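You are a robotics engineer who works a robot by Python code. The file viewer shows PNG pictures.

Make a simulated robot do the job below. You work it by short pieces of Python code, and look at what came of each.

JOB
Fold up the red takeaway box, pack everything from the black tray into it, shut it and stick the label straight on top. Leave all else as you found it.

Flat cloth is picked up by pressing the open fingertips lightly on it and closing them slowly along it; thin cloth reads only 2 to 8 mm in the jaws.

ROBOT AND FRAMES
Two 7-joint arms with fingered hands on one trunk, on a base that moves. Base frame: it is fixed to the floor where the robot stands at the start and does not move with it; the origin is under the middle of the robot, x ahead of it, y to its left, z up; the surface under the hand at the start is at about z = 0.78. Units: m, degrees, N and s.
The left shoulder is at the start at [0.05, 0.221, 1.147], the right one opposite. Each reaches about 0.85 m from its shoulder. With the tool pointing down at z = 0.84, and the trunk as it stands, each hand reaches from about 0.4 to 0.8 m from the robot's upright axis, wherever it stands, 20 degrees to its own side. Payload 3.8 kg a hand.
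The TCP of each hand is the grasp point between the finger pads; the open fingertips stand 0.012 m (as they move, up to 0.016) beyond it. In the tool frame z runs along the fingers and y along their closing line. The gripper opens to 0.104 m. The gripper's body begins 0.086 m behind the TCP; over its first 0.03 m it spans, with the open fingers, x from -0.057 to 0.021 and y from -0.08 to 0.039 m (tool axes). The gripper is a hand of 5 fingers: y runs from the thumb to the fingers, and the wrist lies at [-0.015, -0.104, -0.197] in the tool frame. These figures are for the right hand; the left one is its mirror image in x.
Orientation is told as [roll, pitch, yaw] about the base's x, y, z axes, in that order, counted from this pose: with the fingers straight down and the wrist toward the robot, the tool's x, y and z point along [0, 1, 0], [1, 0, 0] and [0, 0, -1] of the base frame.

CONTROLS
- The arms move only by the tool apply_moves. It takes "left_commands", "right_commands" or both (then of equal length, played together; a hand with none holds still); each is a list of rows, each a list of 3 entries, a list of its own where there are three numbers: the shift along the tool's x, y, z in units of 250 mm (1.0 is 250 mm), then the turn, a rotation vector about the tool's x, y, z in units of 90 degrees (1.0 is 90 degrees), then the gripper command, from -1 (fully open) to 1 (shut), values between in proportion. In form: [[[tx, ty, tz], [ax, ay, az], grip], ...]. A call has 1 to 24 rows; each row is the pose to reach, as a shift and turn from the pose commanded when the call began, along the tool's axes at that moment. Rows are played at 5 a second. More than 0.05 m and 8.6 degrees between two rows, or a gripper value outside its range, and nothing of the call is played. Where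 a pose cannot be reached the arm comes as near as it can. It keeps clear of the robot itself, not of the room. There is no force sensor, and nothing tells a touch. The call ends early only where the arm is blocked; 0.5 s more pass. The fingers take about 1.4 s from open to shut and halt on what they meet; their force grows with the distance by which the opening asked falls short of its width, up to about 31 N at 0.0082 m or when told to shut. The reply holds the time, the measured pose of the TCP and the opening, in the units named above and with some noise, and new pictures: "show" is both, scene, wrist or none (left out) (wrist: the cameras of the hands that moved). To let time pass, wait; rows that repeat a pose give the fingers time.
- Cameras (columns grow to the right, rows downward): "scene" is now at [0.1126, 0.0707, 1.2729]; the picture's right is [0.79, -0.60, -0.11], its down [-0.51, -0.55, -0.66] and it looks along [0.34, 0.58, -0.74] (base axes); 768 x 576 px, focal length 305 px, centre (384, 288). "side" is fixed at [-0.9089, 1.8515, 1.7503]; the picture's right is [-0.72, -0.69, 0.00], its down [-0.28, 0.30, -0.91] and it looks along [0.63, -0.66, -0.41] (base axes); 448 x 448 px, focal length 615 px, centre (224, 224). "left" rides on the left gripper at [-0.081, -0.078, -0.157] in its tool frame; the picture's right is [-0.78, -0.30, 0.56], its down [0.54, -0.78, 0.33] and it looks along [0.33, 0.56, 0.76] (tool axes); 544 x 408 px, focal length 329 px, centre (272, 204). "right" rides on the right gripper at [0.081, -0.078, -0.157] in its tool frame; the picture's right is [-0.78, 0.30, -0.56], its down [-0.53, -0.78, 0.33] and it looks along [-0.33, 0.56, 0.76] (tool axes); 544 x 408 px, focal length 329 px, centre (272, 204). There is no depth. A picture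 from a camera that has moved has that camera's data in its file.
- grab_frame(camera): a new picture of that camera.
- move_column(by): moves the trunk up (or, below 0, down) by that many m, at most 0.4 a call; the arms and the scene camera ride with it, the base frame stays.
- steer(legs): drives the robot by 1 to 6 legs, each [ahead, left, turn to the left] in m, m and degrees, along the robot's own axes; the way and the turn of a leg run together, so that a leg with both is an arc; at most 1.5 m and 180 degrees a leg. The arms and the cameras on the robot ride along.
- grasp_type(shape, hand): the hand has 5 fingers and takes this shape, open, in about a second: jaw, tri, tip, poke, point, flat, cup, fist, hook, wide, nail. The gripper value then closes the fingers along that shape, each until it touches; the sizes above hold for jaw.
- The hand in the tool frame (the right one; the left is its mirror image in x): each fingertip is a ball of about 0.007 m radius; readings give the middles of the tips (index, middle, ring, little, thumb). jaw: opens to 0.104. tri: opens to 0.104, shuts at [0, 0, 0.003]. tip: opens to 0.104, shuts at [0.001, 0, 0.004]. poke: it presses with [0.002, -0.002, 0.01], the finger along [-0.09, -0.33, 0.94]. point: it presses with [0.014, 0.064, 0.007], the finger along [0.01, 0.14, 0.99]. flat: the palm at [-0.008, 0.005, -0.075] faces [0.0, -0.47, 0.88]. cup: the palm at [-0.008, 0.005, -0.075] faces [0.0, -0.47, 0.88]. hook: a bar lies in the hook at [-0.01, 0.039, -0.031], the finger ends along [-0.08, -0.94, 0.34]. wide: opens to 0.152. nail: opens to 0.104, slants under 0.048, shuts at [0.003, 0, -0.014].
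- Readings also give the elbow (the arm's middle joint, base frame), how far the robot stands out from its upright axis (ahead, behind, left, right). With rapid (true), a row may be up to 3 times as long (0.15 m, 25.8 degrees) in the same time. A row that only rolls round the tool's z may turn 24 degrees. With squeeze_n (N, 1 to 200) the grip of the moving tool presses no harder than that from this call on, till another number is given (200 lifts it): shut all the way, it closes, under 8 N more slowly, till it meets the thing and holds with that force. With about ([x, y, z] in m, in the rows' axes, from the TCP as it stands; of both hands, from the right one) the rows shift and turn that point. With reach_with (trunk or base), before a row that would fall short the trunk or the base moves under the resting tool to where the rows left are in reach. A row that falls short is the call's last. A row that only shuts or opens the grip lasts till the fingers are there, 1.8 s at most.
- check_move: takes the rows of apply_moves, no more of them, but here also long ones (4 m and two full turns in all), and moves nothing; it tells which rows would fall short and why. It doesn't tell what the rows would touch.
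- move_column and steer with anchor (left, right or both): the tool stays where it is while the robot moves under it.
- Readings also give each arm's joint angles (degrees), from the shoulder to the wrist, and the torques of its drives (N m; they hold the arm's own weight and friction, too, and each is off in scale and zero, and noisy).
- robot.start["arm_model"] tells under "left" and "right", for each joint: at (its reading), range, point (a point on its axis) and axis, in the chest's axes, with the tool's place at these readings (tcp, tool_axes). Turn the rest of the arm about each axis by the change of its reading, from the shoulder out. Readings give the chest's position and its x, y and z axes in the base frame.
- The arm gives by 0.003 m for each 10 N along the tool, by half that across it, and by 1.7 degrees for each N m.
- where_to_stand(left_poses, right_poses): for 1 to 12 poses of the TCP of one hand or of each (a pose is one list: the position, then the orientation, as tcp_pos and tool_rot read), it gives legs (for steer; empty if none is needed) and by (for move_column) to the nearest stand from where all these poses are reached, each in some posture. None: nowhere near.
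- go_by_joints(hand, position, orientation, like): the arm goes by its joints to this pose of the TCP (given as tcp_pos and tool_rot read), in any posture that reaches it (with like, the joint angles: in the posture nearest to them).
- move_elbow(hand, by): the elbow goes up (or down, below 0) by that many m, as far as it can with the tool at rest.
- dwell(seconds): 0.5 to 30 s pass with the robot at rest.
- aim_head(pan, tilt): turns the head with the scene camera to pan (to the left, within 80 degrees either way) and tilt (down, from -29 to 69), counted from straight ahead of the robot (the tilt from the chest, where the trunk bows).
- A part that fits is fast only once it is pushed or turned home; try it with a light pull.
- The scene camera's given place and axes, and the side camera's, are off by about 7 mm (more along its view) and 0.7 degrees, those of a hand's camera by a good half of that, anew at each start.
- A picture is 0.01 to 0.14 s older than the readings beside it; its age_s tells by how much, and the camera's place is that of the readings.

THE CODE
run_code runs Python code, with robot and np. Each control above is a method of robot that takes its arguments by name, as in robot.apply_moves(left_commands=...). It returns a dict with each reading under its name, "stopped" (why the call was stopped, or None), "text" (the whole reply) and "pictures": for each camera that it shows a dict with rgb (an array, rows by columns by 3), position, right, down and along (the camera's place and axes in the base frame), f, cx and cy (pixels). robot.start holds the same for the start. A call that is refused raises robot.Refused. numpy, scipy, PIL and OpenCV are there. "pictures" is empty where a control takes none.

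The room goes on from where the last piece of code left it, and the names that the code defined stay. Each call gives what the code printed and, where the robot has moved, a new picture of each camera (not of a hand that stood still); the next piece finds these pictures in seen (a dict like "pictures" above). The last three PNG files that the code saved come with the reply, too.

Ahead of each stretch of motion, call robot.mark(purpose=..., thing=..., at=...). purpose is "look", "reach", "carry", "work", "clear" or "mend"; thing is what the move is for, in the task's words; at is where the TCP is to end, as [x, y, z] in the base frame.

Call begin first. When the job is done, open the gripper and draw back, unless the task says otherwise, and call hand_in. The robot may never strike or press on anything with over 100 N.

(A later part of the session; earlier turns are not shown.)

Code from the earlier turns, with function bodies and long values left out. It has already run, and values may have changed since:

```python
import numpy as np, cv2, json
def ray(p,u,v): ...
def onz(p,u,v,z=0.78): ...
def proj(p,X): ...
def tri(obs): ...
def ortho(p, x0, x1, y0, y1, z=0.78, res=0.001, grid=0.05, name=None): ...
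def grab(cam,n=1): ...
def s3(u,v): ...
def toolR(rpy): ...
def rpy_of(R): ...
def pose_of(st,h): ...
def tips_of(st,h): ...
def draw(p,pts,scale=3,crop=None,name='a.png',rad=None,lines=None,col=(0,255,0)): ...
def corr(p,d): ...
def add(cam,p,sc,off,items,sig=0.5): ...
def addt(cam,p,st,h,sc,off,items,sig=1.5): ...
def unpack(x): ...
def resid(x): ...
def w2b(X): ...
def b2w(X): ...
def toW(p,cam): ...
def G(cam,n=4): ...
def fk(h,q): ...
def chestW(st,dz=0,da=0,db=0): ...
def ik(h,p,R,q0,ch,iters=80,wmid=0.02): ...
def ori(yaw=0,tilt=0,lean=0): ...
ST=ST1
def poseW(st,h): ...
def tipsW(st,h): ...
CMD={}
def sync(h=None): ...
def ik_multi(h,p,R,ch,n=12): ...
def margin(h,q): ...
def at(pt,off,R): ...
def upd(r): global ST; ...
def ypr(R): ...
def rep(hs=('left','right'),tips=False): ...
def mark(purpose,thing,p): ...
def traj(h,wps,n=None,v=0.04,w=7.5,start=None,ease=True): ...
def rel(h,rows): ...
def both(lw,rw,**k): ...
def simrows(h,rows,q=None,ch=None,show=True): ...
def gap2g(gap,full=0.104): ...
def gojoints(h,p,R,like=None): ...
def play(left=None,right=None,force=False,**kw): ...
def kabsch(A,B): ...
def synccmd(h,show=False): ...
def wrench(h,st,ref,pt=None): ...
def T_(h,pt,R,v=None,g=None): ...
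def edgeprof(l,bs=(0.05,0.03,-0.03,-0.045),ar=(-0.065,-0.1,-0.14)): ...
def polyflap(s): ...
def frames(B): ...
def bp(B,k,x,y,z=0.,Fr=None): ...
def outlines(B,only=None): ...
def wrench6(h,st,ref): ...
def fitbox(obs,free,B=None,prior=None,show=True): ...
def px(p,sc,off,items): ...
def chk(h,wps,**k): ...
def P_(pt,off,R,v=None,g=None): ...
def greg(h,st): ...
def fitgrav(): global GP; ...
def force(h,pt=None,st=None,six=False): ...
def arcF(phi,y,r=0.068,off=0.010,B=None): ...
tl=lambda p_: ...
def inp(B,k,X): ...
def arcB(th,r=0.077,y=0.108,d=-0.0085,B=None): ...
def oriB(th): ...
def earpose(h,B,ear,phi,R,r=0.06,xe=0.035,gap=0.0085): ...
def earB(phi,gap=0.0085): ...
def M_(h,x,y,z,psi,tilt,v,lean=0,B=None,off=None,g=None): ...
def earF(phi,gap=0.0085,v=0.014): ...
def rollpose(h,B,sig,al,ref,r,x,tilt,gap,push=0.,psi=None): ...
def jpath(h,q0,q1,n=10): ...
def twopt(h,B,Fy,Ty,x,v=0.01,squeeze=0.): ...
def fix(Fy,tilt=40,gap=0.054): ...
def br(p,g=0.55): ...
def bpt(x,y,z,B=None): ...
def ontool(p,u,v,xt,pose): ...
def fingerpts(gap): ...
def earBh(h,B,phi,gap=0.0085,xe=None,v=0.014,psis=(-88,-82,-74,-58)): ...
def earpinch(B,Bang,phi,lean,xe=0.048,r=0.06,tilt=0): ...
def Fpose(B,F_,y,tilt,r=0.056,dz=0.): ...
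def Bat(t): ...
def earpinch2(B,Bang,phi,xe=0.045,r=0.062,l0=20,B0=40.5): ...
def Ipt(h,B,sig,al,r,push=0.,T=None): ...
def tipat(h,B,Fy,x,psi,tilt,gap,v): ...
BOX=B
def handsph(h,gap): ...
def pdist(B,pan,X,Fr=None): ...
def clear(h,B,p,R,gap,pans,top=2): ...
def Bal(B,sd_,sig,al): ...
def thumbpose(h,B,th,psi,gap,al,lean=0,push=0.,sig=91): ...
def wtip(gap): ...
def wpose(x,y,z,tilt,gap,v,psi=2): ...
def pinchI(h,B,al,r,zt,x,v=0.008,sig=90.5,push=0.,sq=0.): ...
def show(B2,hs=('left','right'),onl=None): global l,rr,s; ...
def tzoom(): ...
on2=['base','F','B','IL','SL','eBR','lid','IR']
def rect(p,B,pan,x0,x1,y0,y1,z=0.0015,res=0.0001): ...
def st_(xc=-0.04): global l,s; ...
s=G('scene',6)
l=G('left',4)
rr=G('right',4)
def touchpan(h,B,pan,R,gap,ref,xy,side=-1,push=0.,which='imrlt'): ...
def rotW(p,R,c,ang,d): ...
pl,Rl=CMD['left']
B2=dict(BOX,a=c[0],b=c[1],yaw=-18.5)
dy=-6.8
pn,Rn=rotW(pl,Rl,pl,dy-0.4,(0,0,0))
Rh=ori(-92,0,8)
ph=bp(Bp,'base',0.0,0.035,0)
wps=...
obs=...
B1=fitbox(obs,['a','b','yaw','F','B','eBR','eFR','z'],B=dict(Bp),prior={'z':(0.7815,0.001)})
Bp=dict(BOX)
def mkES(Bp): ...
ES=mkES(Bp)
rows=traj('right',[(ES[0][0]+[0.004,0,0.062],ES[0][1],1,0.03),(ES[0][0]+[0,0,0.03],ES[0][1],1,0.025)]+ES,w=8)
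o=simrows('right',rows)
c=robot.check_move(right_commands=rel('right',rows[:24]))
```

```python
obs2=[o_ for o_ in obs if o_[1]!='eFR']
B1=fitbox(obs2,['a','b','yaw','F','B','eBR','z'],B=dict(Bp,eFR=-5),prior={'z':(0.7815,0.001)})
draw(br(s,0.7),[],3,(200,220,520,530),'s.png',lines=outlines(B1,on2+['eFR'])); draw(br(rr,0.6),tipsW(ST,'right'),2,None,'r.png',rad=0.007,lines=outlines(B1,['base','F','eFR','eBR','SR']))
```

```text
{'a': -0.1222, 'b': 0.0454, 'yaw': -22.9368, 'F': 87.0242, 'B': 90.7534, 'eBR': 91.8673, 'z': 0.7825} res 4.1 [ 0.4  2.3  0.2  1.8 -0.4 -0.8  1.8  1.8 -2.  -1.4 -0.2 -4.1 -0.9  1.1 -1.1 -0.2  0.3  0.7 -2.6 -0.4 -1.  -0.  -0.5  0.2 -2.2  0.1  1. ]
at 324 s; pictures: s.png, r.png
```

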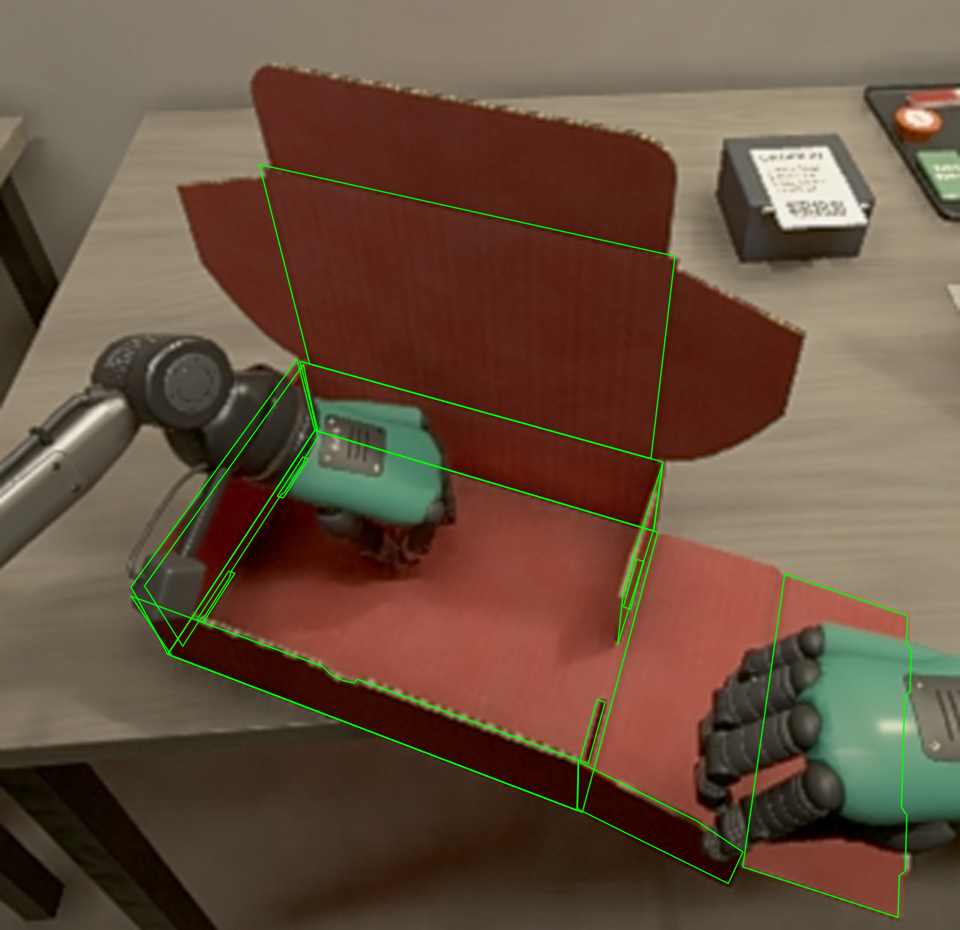

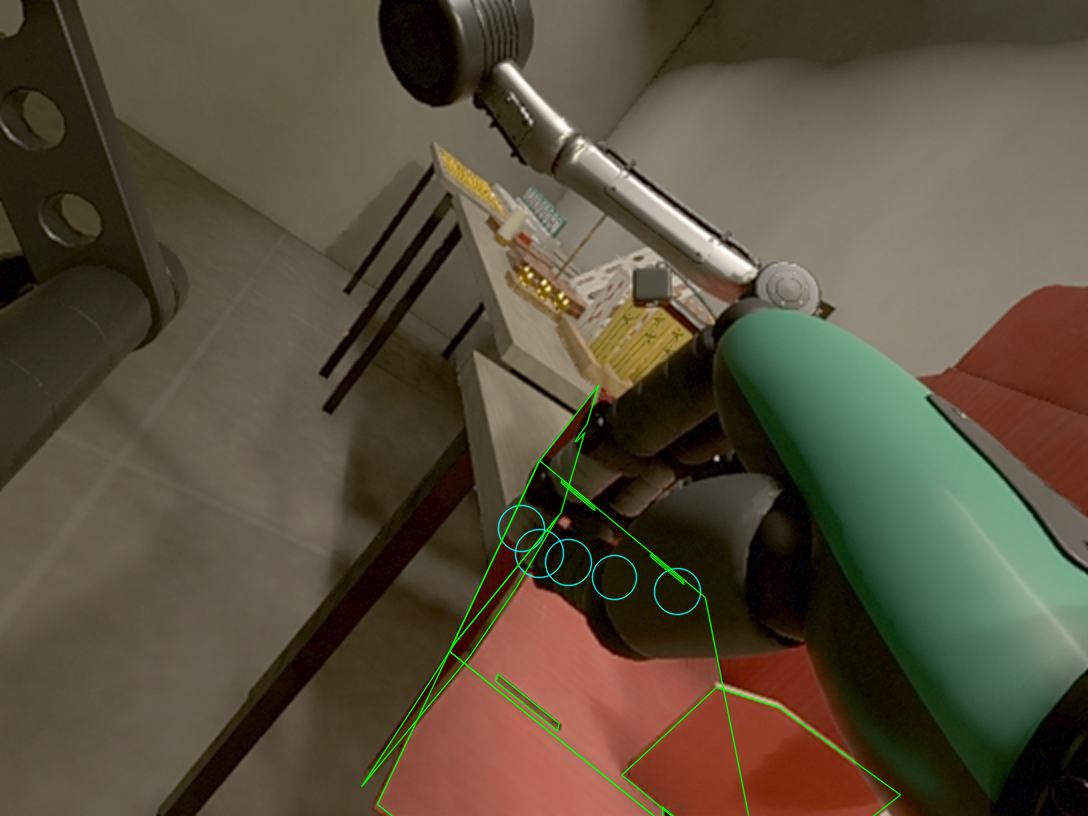

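```python
BOX.update(B1); BOX['z']=0.7815; Bp=dict(BOX)
ES=mkES(Bp)
rows=traj('right',[(ES[0][0]+[0.004,0,0.062],ES[0][1],1,0.03),(ES[0][0]+[0,0,0.03],ES[0][1],1,0.025)]+[w_[:3]+(0.017,) for w_ in ES],w=8)
mark('work','front right ear of the box',ES[-1][0])
print(play(right=rows))
show(dict(Bp,eFR=152),onl=['base','F','eFR','eBR'])
```

```text
-5 [-0.351 -0.07   0.814] {'eFR': [('l2', 12.0)], 'F': [('l2', 46.0)], 'eBR': [('l2', 128.2)], 'SR': [('l0', 50.3)]} [-0.079 -0.051 -0.022] wrist-sh 0.36
15 [-0.326 -0.093  0.816] {'eFR': [('l2', 0.0)], 'F': [('l1', 50.5)], 'eBR': [('l2', 104.6)], 'SR': [('r0', 34.5)]} [-0.079 -0.059 -0.01 ] wrist-sh 0.37
40 [-0.296 -0.106  0.822] {'eFR': [('l1', -0.0)], 'F': [('r2', 49.0)], 'eBR': [('l1', 78.8)], 'SR': [('t0', 26.1)]} [-0.066 -0.066 -0.009] wrist-sh 0.36
65 [-0.259 -0.107  0.83 ] {'eFR': [('l1', -0.0)], 'F': [('i2', 40.2)], 'eBR': [('l1', 45.3)], 'SR': [('t0', 34.3)]} [-0.072 -0.081 -0.008] wrist-sh 0.36
90 [-0.234 -0.086  0.834] {'eFR': [('m2', -0.0)], 'F': [('i2', 24.4)], 'eBR': [('l0', 14.5)], 'SR': [('t0', 38.9)]} [-0.083 -0.05  -0.008] wrist-sh 0.36
115 [-0.211 -0.07   0.836] {'eFR': [('i2', -0.0)], 'F': [('i2', 34.4)], 'eBR': [('l0', 4.7)], 'SR': [('t0', 41.4)]} [-0.084 -0.046 -0.008] wrist-sh 0.38
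135 [-0.199 -0.05   0.836] {'eFR': [('i2', -0.0)], 'F': [('i2', 35.1)], 'eBR': [('t1', 22.5)], 'SR': [('t0', 43.7)]} [-0.084 -0.057 -0.007] wrist-sh 0.39
152 [-0.198 -0.029  0.836] {'eFR': [('i2', -0.0)], 'F': [('i2', 26.0)], 'eBR': [('t2', 29.5)], 'SR': [('t0', 52.2)]} [-0.083 -0.066 -0.006] wrist-sh 0.40
True
left p [-0.0978  0.0613  0.795 ] err mm [-1.2 -4.9 11.5] ytl [-91.6   0.7   8.3] gap 0.0001 q [ 35.  28. -44.  86.  70. -66. -65.] tq [4.51, 5.11, 0.63, -0.89, -1.99, -0.28, -0.45]
right p [-0.2    -0.0305  0.836 ] err mm [-1.6 -1.8 -0.3] ytl [94.   8.1 -0.1] gap 0.0001 q [ 34.  42. -54. 106.  83. -60. -53.] tq [8.97, 2.34, 5.82, 6.01, 0.65, 0.63, -0.19]
[-4.2 -2.8 20.7] [ 0.1 -0.7  0.1]
left tips box [[0.0118, 0.0215, 0.01], [0.0267, 0.0263, 0.0115], [0.0436, 0.031, 0.0179], [0.0551, 0.0348, 0.0318], [0.0152, 0.0299, 0.0107]]
right tips box [[-0.0503, -0.0998, 0.0514], [-0.0328, -0.0939, 0.0514], [-0.0203, -0.0847, 0.0549], [-0.0063, -0.078, 0.0664], [-0.0418, -0.1015, 0.0536]]
at 329 s; pictures: scene, right, side, s.png, l.png, r.png
```

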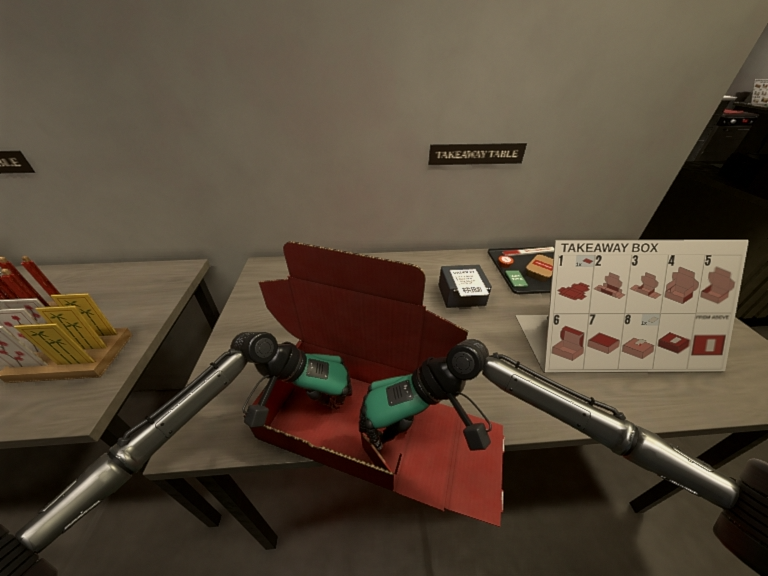

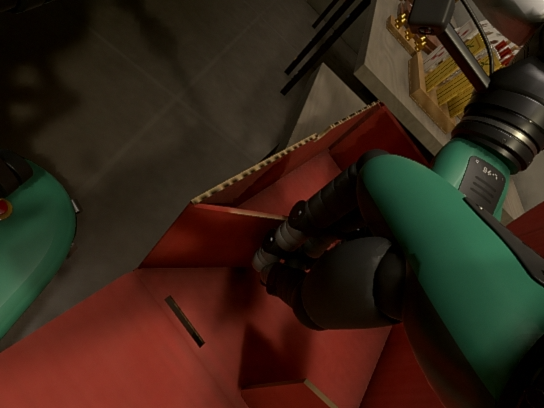

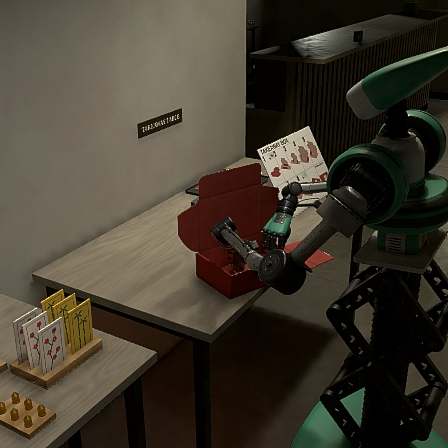

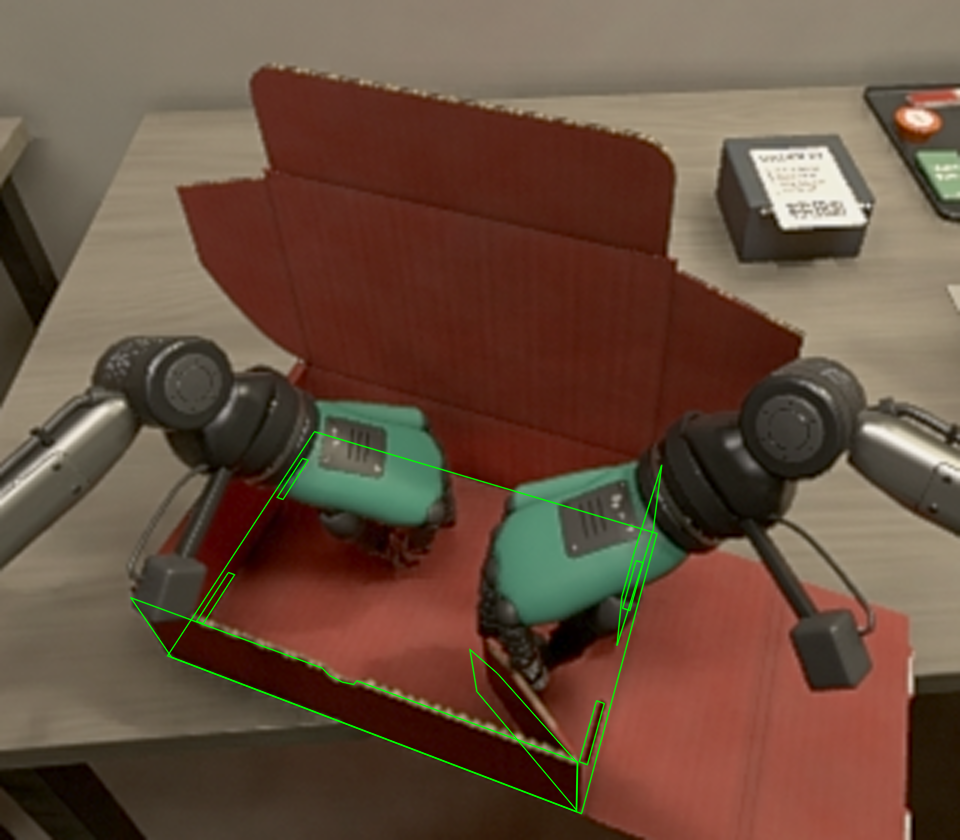

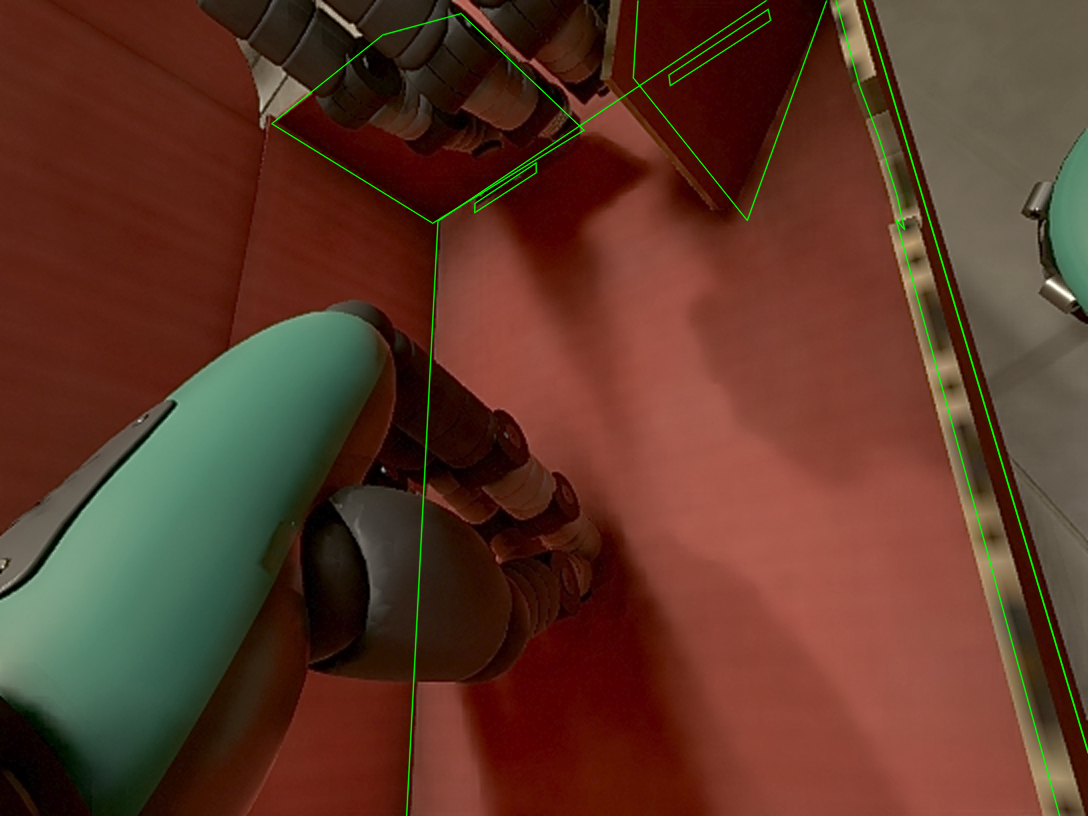

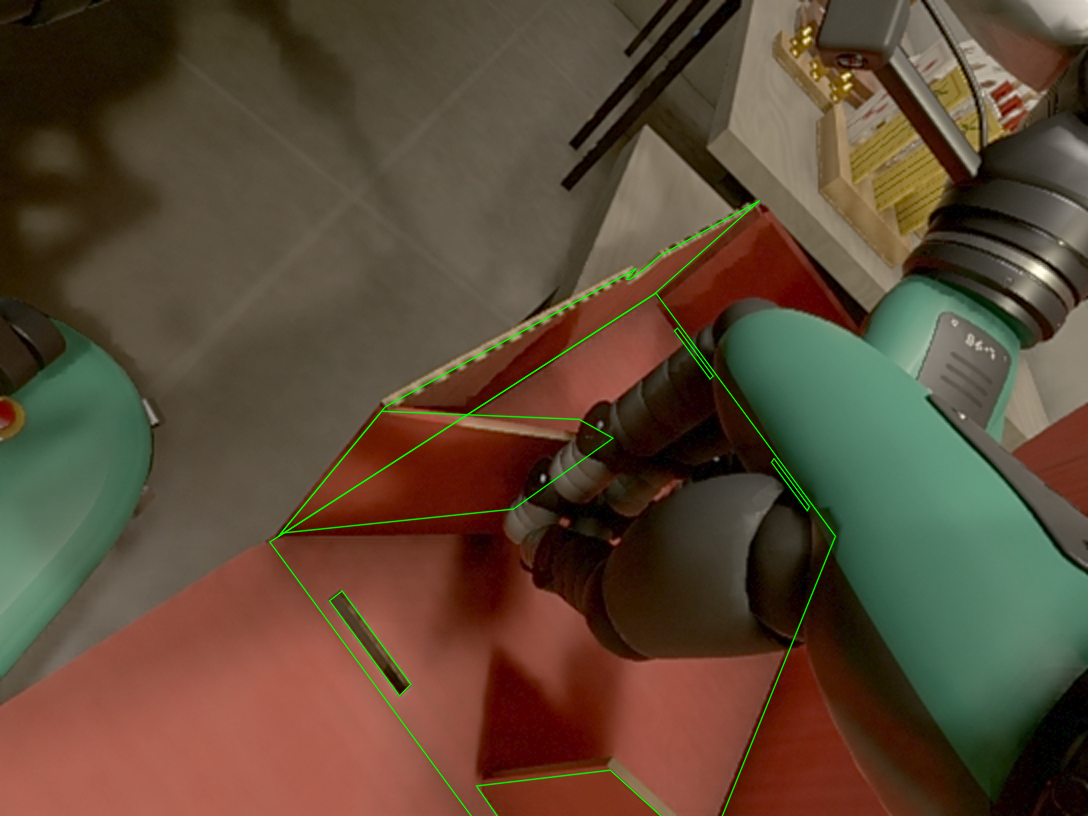

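```python
upd(robot.dwell(seconds=12))
TAB=[(0,0,2,.04,-.062,-.012),(15,6,2,.04,-.062,0),(30,8,2,.04,-.056,0),(45,8,2,.042,-.048,0),(60,8,2,.05,-.038,0),(75,8,2,.06,-.026,0),(88,10,2,.066,-.016,0)]
Bp.update(eFR=92,eBR=92)
RS=[]
for sg,al,ref,r_,x_,push in TAB:
    p,R,g=rollpose('right',Bp,sg,al,ref,r_,x_,40,0.054,push); RS.append((p,R,g,0.02))
    B2=dict(Bp,SR=sg,TR=al/2,IR=al/2); P,rad,N=handsph('right',0.054); X=p+P@R.T; low=X[:,2]-rad<0.782
    print(sg,p.round(3),clear('right',B2,p,R,0.054,['IR','SR','fR'],1),'table gap',(-0.202-(X[low,0]+rad[low]).max()).round(3) if low.any() else None)
RO=[]
for sg,al,tilt,gap,r_,x_ in[(89,28,40,0.056,0.060,-0.004),(90,48,39,0.062,0.066,0.0),(90,70,30,0.071,0.068,0.004),(90,90,19,0.070,0.068,0.008)]:
    B2=Bal(Bp,'R',sg,al); R=ori(Bp['yaw']+90,tilt,0); p=touchpan('right',B2,'IR',R,gap,'m0',(x_,-r_),which='imrl'); RO.append((p,R,gap2g(gap),0.014))
    P,rad,N=handsph('right',gap); print(al,inp(Bp,'base',p).round(3),'thumb',inp(Bp,'base',p+R@P[N.index('t0')]).round(3),clear('right',B2,p,R,gap,['IR','TR','SR','fR'],2))
RO.append(pinchI('right',Bp,106,0.066,0.068,0.0,v=0.012,sig=90))
out=RS[0][0]+frames(Bp)['base'][1]@[0,-0.085,0]
pre=[(ES[5][0]+[0,0,0.022],ES[5][1],1,0.015),(bp(Bp,'base',-0.045,-0.175,0.105),ori(Bp['yaw']+102,18,0),1,0.025),(bp(Bp,'base',-0.062,-0.33,0.075),RS[0][1],0.6),(out+[0,0,0.05],RS[0][1],RS[0][2]),(out,RS[0][1],RS[0][2],0.03),RS[0]]
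rows=traj('right',pre,w=8); print(len(rows)); o=simrows('right',rows)
print([min(v[0][1] for v in clear('right',Bp,r_[0],r_[1],(1-r_[2])/2*0.104,['IR','SR','eBR','fR'],1).values()) for r_ in rows])
rows2=traj('right',RS[1:]+RO,start=RS[0][:3],w=6); simrows('right',rows2,q=o[-1][0]); print(len(rows2))
```

```text
0 [-0.294 -0.202  0.704] {'IR': [('l3', -3.2)], 'SR': [('m2', 45.7)], 'fR': [('l2', 185.4)]} table gap 0.037
15 [-0.296 -0.207  0.759] {'IR': [('l2', -4.0)], 'SR': [('m1', 46.5)], 'fR': [('l2', 159.0)]} table gap 0.052
30 [-0.287 -0.2    0.798] {'IR': [('r2', -0.9)], 'SR': [('m0', 43.6)], 'fR': [('l2', 132.5)]} table gap 0.087
45 [-0.272 -0.185  0.833] {'IR': [('r2', 0.1)], 'SR': [('m0', 38.3)], 'fR': [('l2', 105.4)]} table gap None
60 [-0.252 -0.163  0.867] {'IR': [('m2', 0.1)], 'SR': [('m0', 39.5)], 'fR': [('l2', 78.3)]} table gap None
75 [-0.226 -0.133  0.893] {'IR': [('m1', -0.1)], 'SR': [('m0', 46.0)], 'fR': [('l3', 60.2)]} table gap None
88 [-0.203 -0.105  0.905] {'IR': [('m0', -0.4)], 'SR': [('t0', 47.6)], 'fR': [('l4', 45.9)]} table gap None
28 [-0.015 -0.149  0.128] thumb [-0.016 -0.174  0.103] {'IR': [('m0', -0.0), ('i0', 0.6)], 'TR': [('t0', 29.0), ('t1', 46.8)], 'SR': [('t0', 31.7), ('t1', 49.5)], 'fR': [('l4', 45.0), ('p2', 45.1)]}
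48 [-0.011 -0.126  0.12 ] thumb [-0.012 -0.154  0.094] {'IR': [('m0', -0.0), ('i0', 0.7)], 'TR': [('t0', 8.7), ('t1', 25.9)], 'SR': [('t0', 10.6), ('t1', 28.2)], 'fR': [('p2', 41.1), ('l4', 41.1)]}
70 [-0.007 -0.115  0.103] thumb [-0.008 -0.15   0.08 ] {'IR': [('m0', -0.0), ('i0', 0.7)], 'TR': [('t0', 4.1), ('t1', 17.5)], 'SR': [('t0', 3.5), ('t1', 17.8)], 'fR': [('p2', 37.2), ('l4', 37.3)]}
90 [-0.003 -0.109  0.088] thumb [-0.004 -0.149  0.072] {'IR': [('m0', 0.0), ('i0', 0.7)], 'TR': [('t0', 6.9), ('t1', 12.0)], 'SR': [('t0', 1.5), ('t1', 12.0)], 'fR': [('p2', 33.3), ('l4', 36.2)]}
106 [0.07 0.08] tilt 8.5 gap 0.063 {'IR': [('m0', -0.6), ('i0', 0.0)], 'TR': [('t1', 7.4), ('t0', 8.6)], 'SR': [('t0', -0.5), ('t1', 7.4)], 'base': [('t0', 60.6), ('m0', 70.3)]}
19
right 19 rows worst [0.    0.014] margin 19 q [ -21.   17.   13.   84.  105.  -78. -115.] elbow [-0.63 -0.31  0.96]
[29.9, 29.6, 19.1, 18.9, 37.3, 59.3, 77.8, 68.2, 58.8, 51.2, 34.4, 26.8, 33.8, 38.8, 26.1, 12.0, 4.3, -2.3, -3.2]
right 23 rows worst [0.    0.003] margin 24 q [ 12.  30. -25. 115.  56. -68. -33.] elbow [-0.47 -0.35  0.97]
23
at 341 s; pictures: scene, side
```

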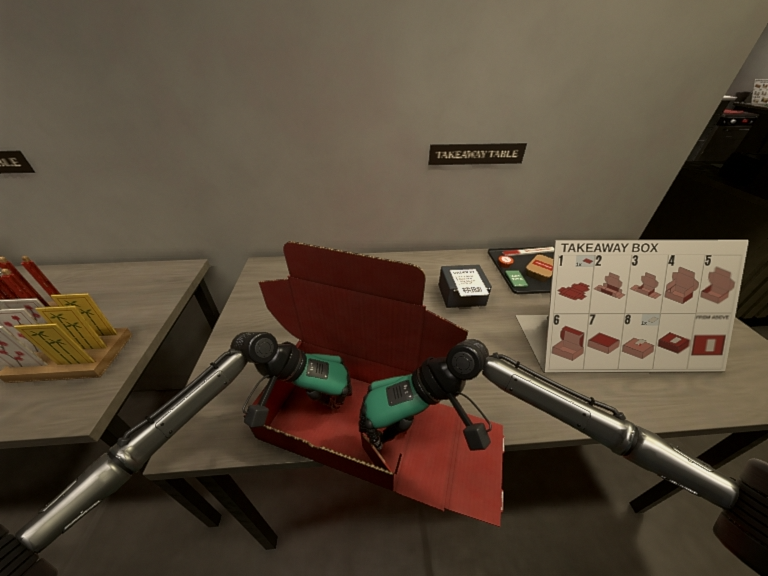

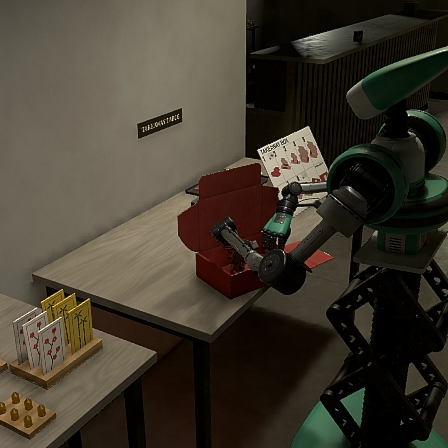

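```python
RS[0]=(RS[0][0]+[0,0,-0.008],)+RS[0][1:]; out=out+[0,0,-0.008]
pre[-2]=(out,RS[0][1],RS[0][2],0.03); pre[-1]=RS[0][:3]+(0.03,)
mark('reach','right side wall of the box',RS[0][0])
print(play(right=traj('right',pre,w=8)))
show(Bp,onl=['base','F','eFR','eBR','IR'])
draw(br(s,0.7),[],3,(200,250,540,560),'s.png',lines=outlines(Bp,['eFR','eBR','IR']))
```

```text
True
left p [-0.0976  0.0614  0.795 ] err mm [-1.  -4.9 11.5] ytl [-91.6   0.7   8.3] gap 0.0001 q [ 35.  28. -44.  86.  70. -66. -65.] tq [4.52, 4.91, 0.4, -1.02, -1.84, -0.34, -0.47]
right p [-0.2943 -0.2022  0.6957] err mm [ 0.1  0.1 -0.1] ytl [67.1 40.2  0. ] gap 0.0522 q [ -21.   35.   -7.   81.  129.  -63. -124.] tq [0.7, 7.2, 3.57, 6.27, 0.72, -0.36, -0.2]
[-3.8 -2.4 20.8] [-0.6  0.2  0.5]
left tips box [[0.0119, 0.0216, 0.01], [0.0269, 0.0265, 0.0115], [0.0438, 0.0311, 0.0179], [0.0553, 0.0349, 0.0318], [0.0154, 0.03, 0.0107]]
right tips box [[-0.0674, -0.2656, -0.0672], [-0.0509, -0.2672, -0.0665], [-0.0353, -0.2685, -0.0641], [-0.0202, -0.2753, -0.0536], [-0.0606, -0.3195, -0.1102]]
at 346 s; pictures: scene, right, side, l.png, r.png, s.png
```

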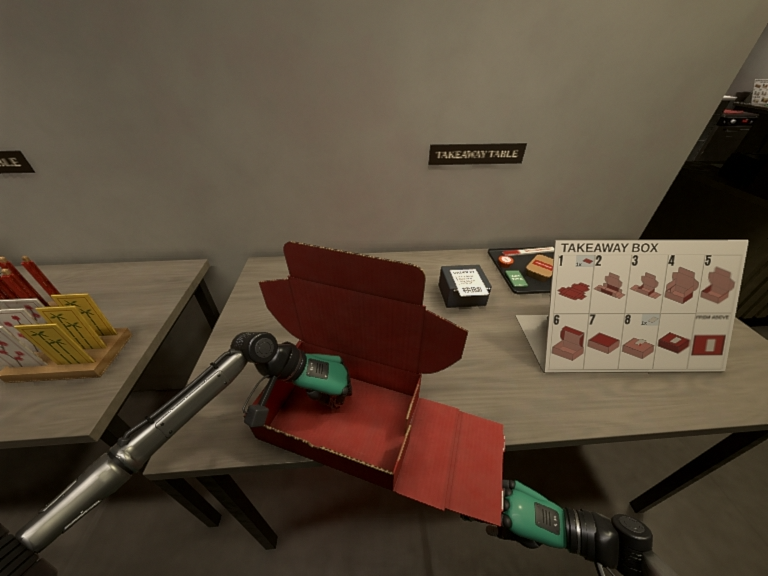

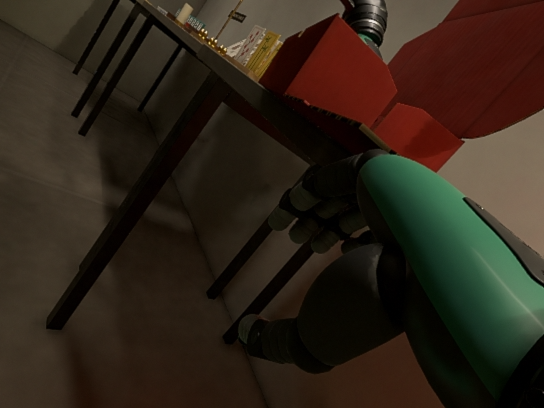

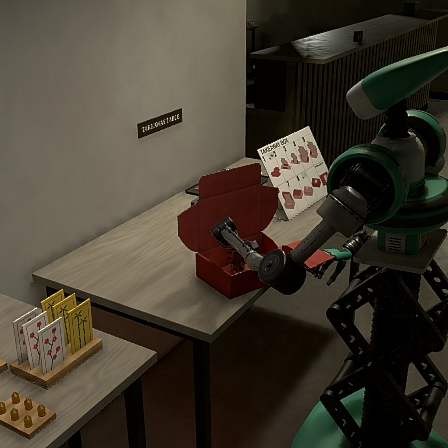

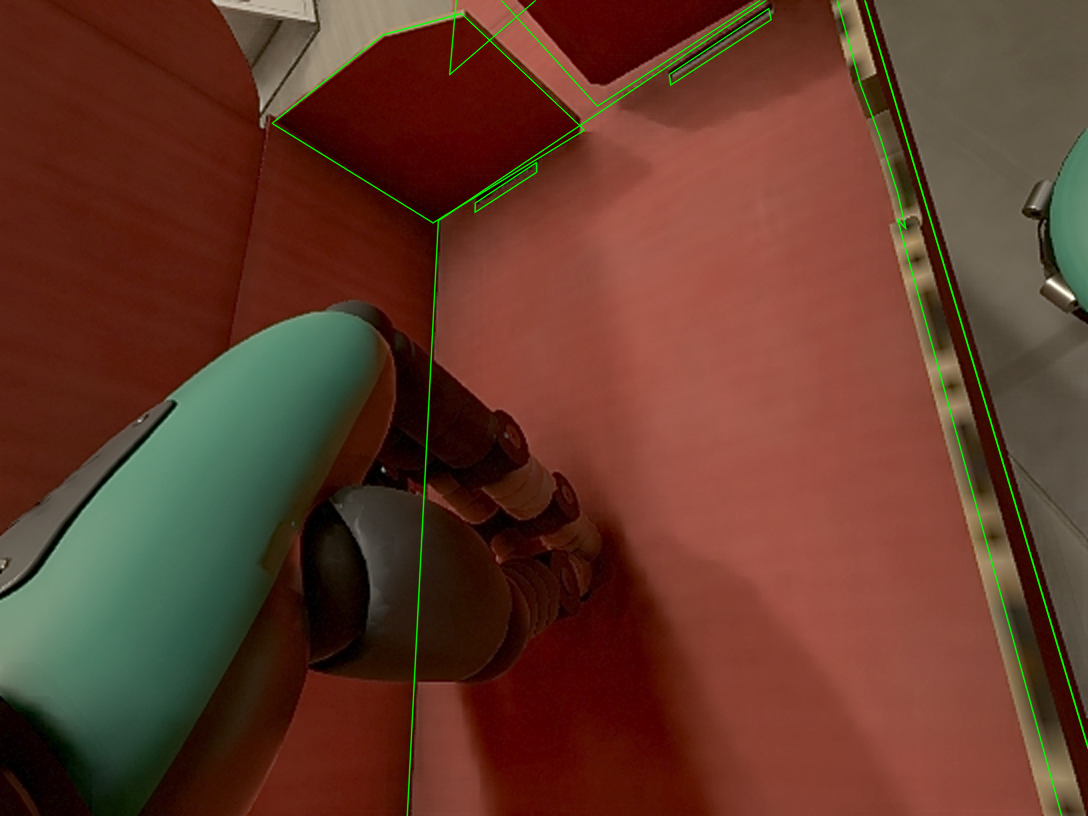

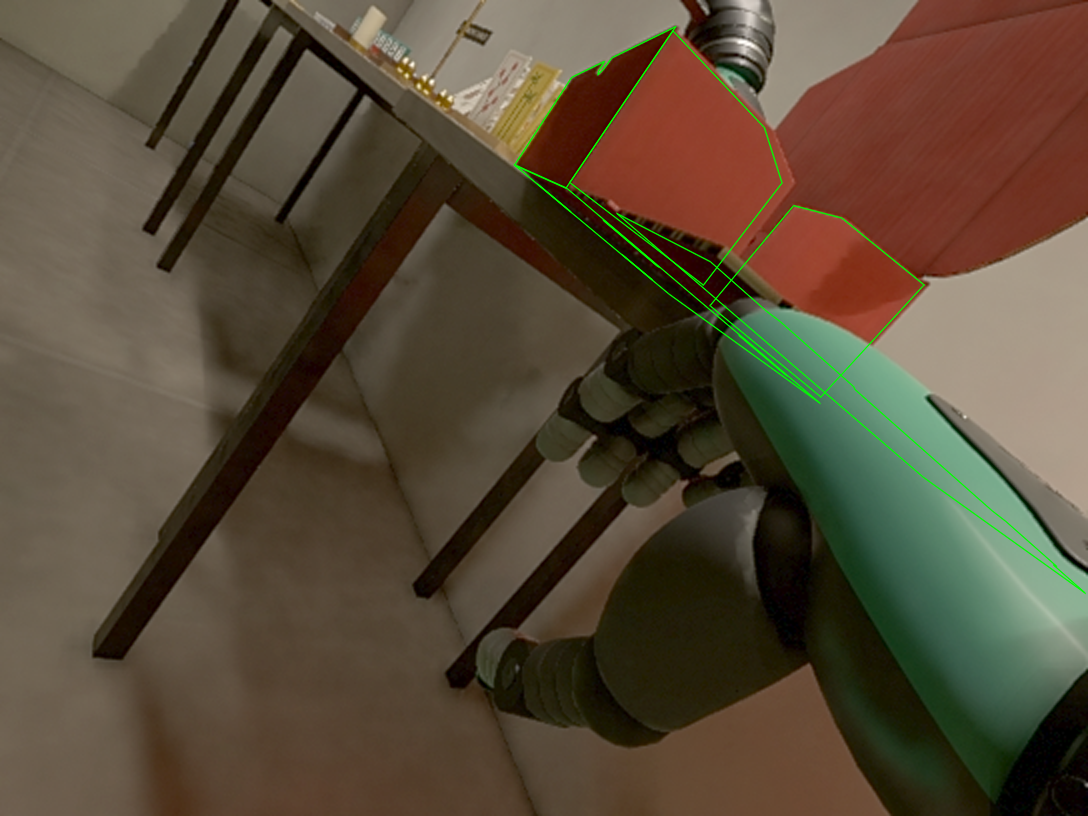

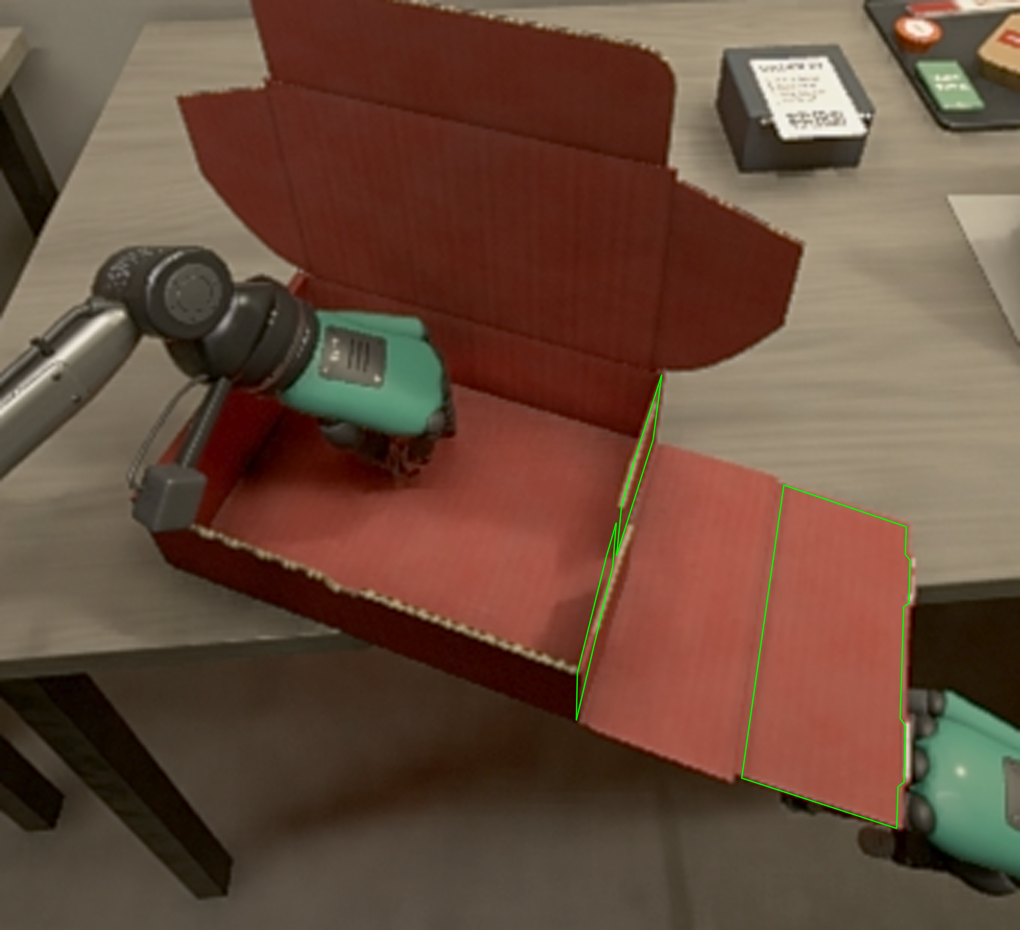

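```python
mark('work','right side wall of the box',RS[-1][0])
print(play(right=traj('right',[w_[:3]+(0.018,) for w_ in RS[1:]]+RO[:1],w=6)))
B2=Bal(Bp,'R',89,28)
show(B2,onl=['base','F','eFR','eBR','IR','SR'])
```

```text
True
left p [-0.0975  0.0614  0.795 ] err mm [-0.9 -4.9 11.5] ytl [-91.6   0.7   8.4] gap 0.0001 q [ 35.  28. -44.  86.  70. -66. -65.] tq [4.39, 4.68, 0.38, -0.84, -1.78, -0.36, -0.47]
right p [-0.1951 -0.0863  0.9086] err mm [-0.8 -0.4 -0.8] ytl [67.1 40.2  0. ] gap 0.0551 q [ -7.  54. -19. 120. 118. -32. -79.] tq [4.55, 6.29, 4.8, 6.93, 0.65, 0.36, -0.2]
[-3.6 -2.2 20.6] [-1.2 -2.5  0.2]
left tips box [[0.012, 0.0216, 0.01], [0.027, 0.0265, 0.0115], [0.0439, 0.0311, 0.018], [0.0554, 0.0349, 0.0319], [0.0155, 0.0301, 0.0107]]
right tips box [[-0.0212, -0.1201, 0.1457], [-0.0039, -0.1205, 0.1471], [0.0116, -0.1229, 0.15], [0.0263, -0.1284, 0.1613], [-0.0148, -0.1761, 0.101]]
at 350 s; pictures: scene, right, side, s.png, l.png, r.png
```

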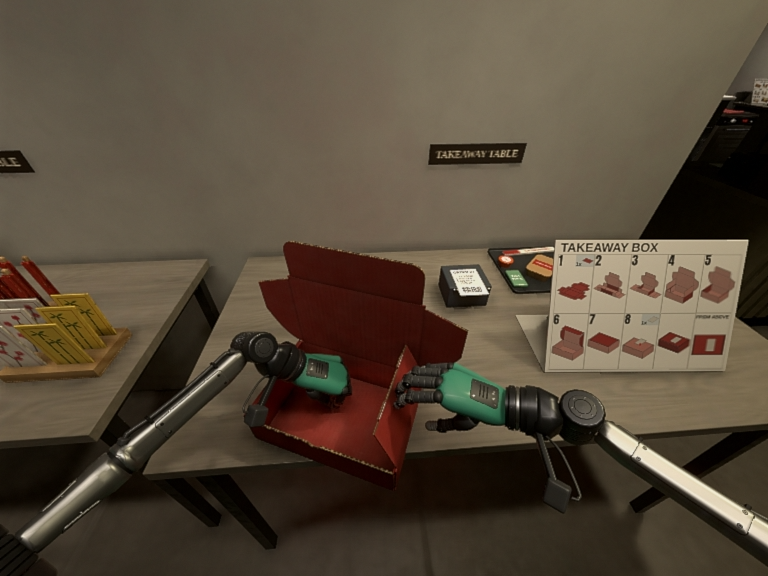

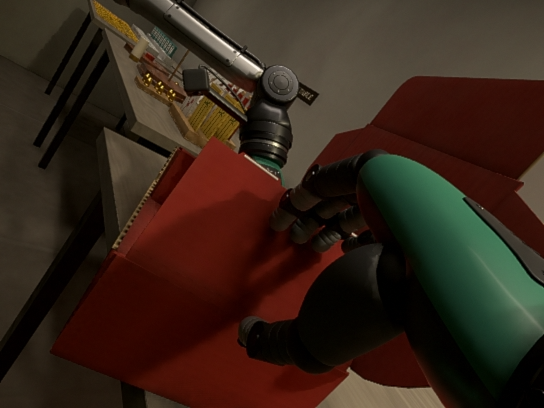

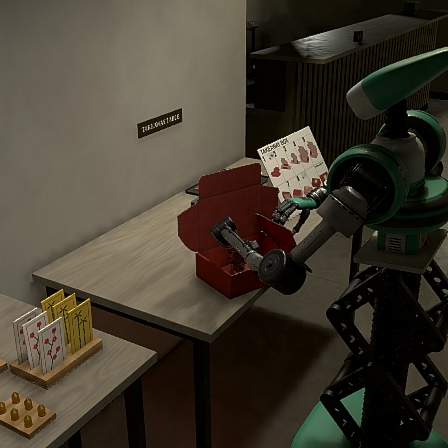

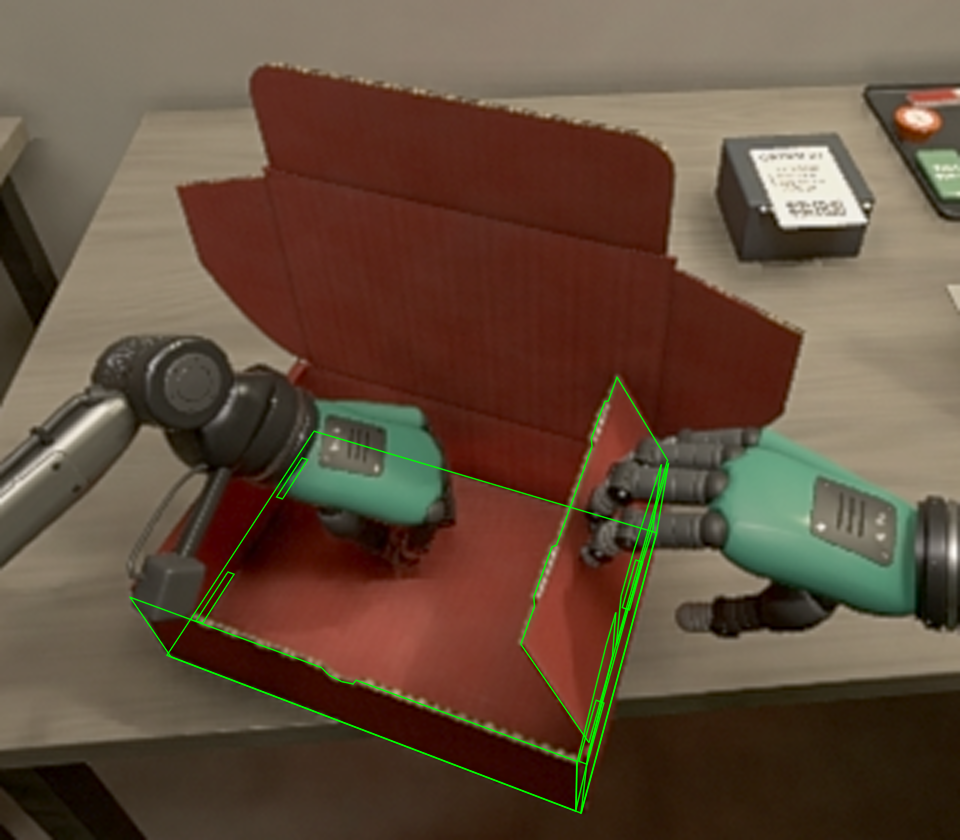

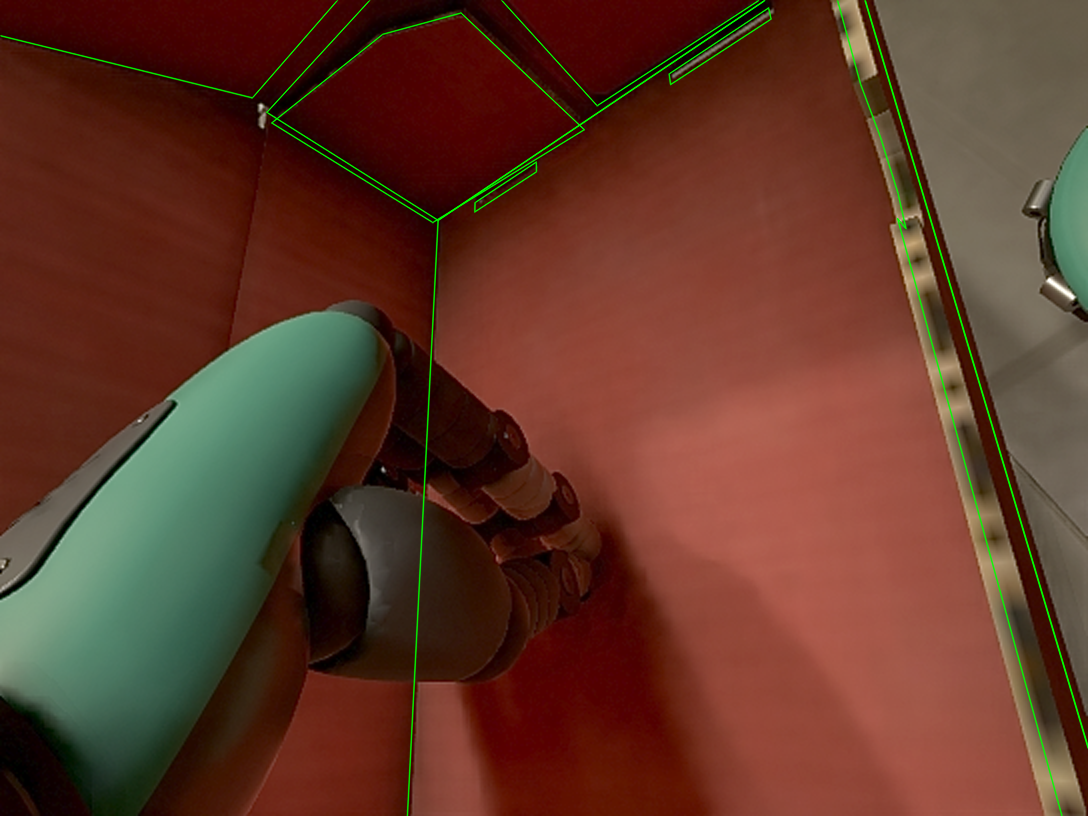

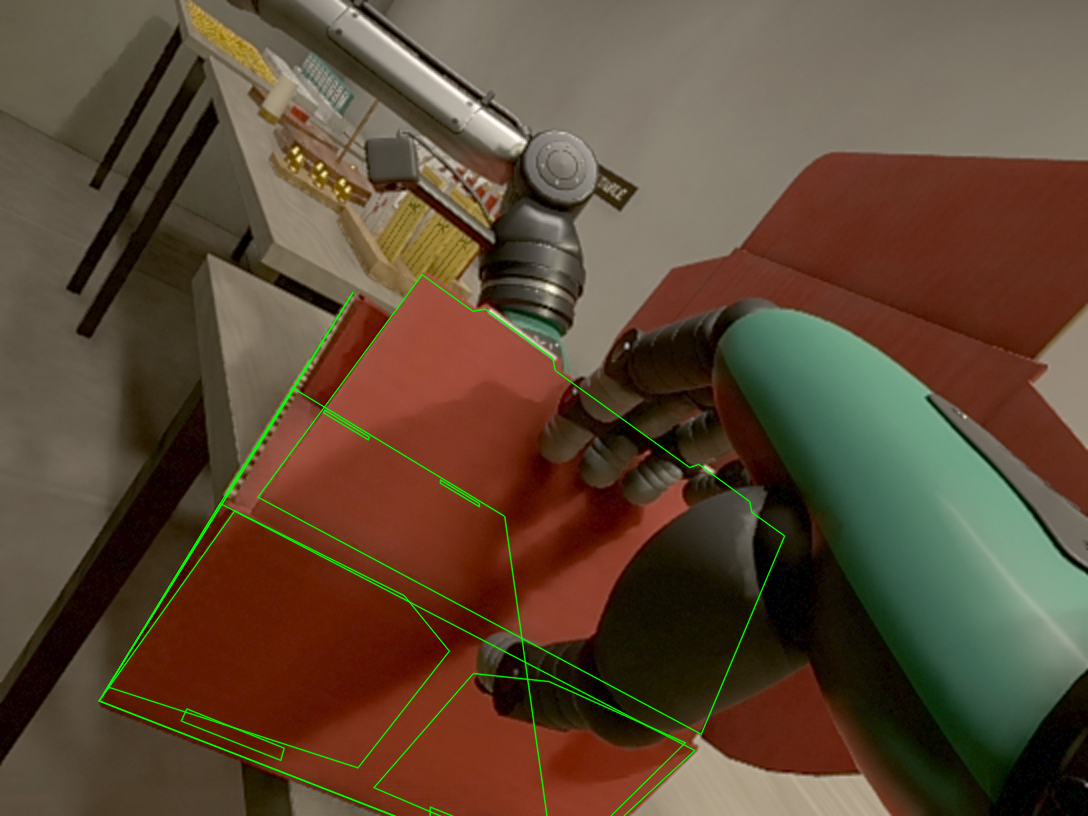

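```python
def pinchL(h,B,al,r,zt,x,lean,v=0.009,sig=90.):
    w=pinchI(h,B,al,r,zt,x,v,sig); y,t,_=ypr(w[1]); sy=1 if h=='left' else -1
    return (w[0],ori(y,t,sy*lean),w[2],v)
PR=[pinchL('right',Bp,al,r,zt,x,ln_) for al,r,zt,x,ln_ in[(120,0.064,0.061,0.004,3),(135,0.062,0.05,0.008,7),(150,0.06,0.041,0.012,11)]]
mark('work','right inner wall of the box',PR[-1][0])
rows=traj('right',RO[1:]+PR,w=6); simrows('right',rows)
print(play(right=rows,squeeze_n=10))
B2=Bal(Bp,'R',90,150)
show(B2,onl=['base','F','IR','SR'])
```

```text
120 [0.075 0.065] tilt 3.0 gap 0.057 {'IR': [('m0', -0.5), ('i0', 0.1)], 'TR': [('t1', 6.5), ('t0', 15.0)], 'SR': [('t0', -0.7), ('t1', 5.8)], 'base': [('t0', 53.6), ('m0', 55.5)]}
135 [0.084 0.051] tilt 0.6 gap 0.048 {'IR': [('m0', -0.3), ('i0', 0.1)], 'TR': [('t2', 11.1), ('t1', 12.2)], 'SR': [('t0', -0.9), ('t1', 5.7)], 'base': [('m0', 41.4), ('i0', 42.1)]}
150 [0.095 0.04 ] tilt -1.7 gap 0.037 {'IR': [('m0', -0.2), ('i0', 0.2)], 'TR': [('t2', 9.4), ('t1', 18.2)], 'SR': [('t0', -0.9), ('t1', 5.1)], 'base': [('m0', 30.2), ('i0', 30.9)]}
right 13 rows worst [0.    0.003] margin 25 q [ 28.  44. -51. 116.  44. -57. -16.] elbow [-0.43 -0.41  1.02]
True
left p [-0.0974  0.0615  0.7949] err mm [-0.8 -4.7 11.4] ytl [-91.7   0.7   8.4] gap 0.0001 q [ 35.  28. -44.  86.  70. -66. -65.] tq [4.01, 4.95, 0.41, -0.49, -1.59, -0.71, -0.33]
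right p [-0.1579 -0.0704  0.8273] err mm [ 0.2 -0.2  2.1] ytl [ 66.9  -1.7 -11.1] gap 0.0418 q [ 31.  46. -55. 116.  45. -56. -13.] tq [7.8, 2.77, 5.91, 4.66, -0.68, 1.16, -0.22]
[-1.6 -3.2 19. ] [-5.1 -2.3  5.2]
left tips box [[0.0121, 0.0219, 0.0099], [0.027, 0.0267, 0.0114], [0.044, 0.0313, 0.0179], [0.0555, 0.035, 0.0318], [0.0156, 0.0303, 0.0106]]
right tips box [[0.0069, -0.0952, 0.04], [0.0238, -0.0943, 0.0447], [0.0391, -0.096, 0.0497], [0.0517, -0.0927, 0.0644], [0.0096, -0.1464, 0.0445]]
at 353 s; pictures: scene, right, side, s.png, l.png, r.png
```

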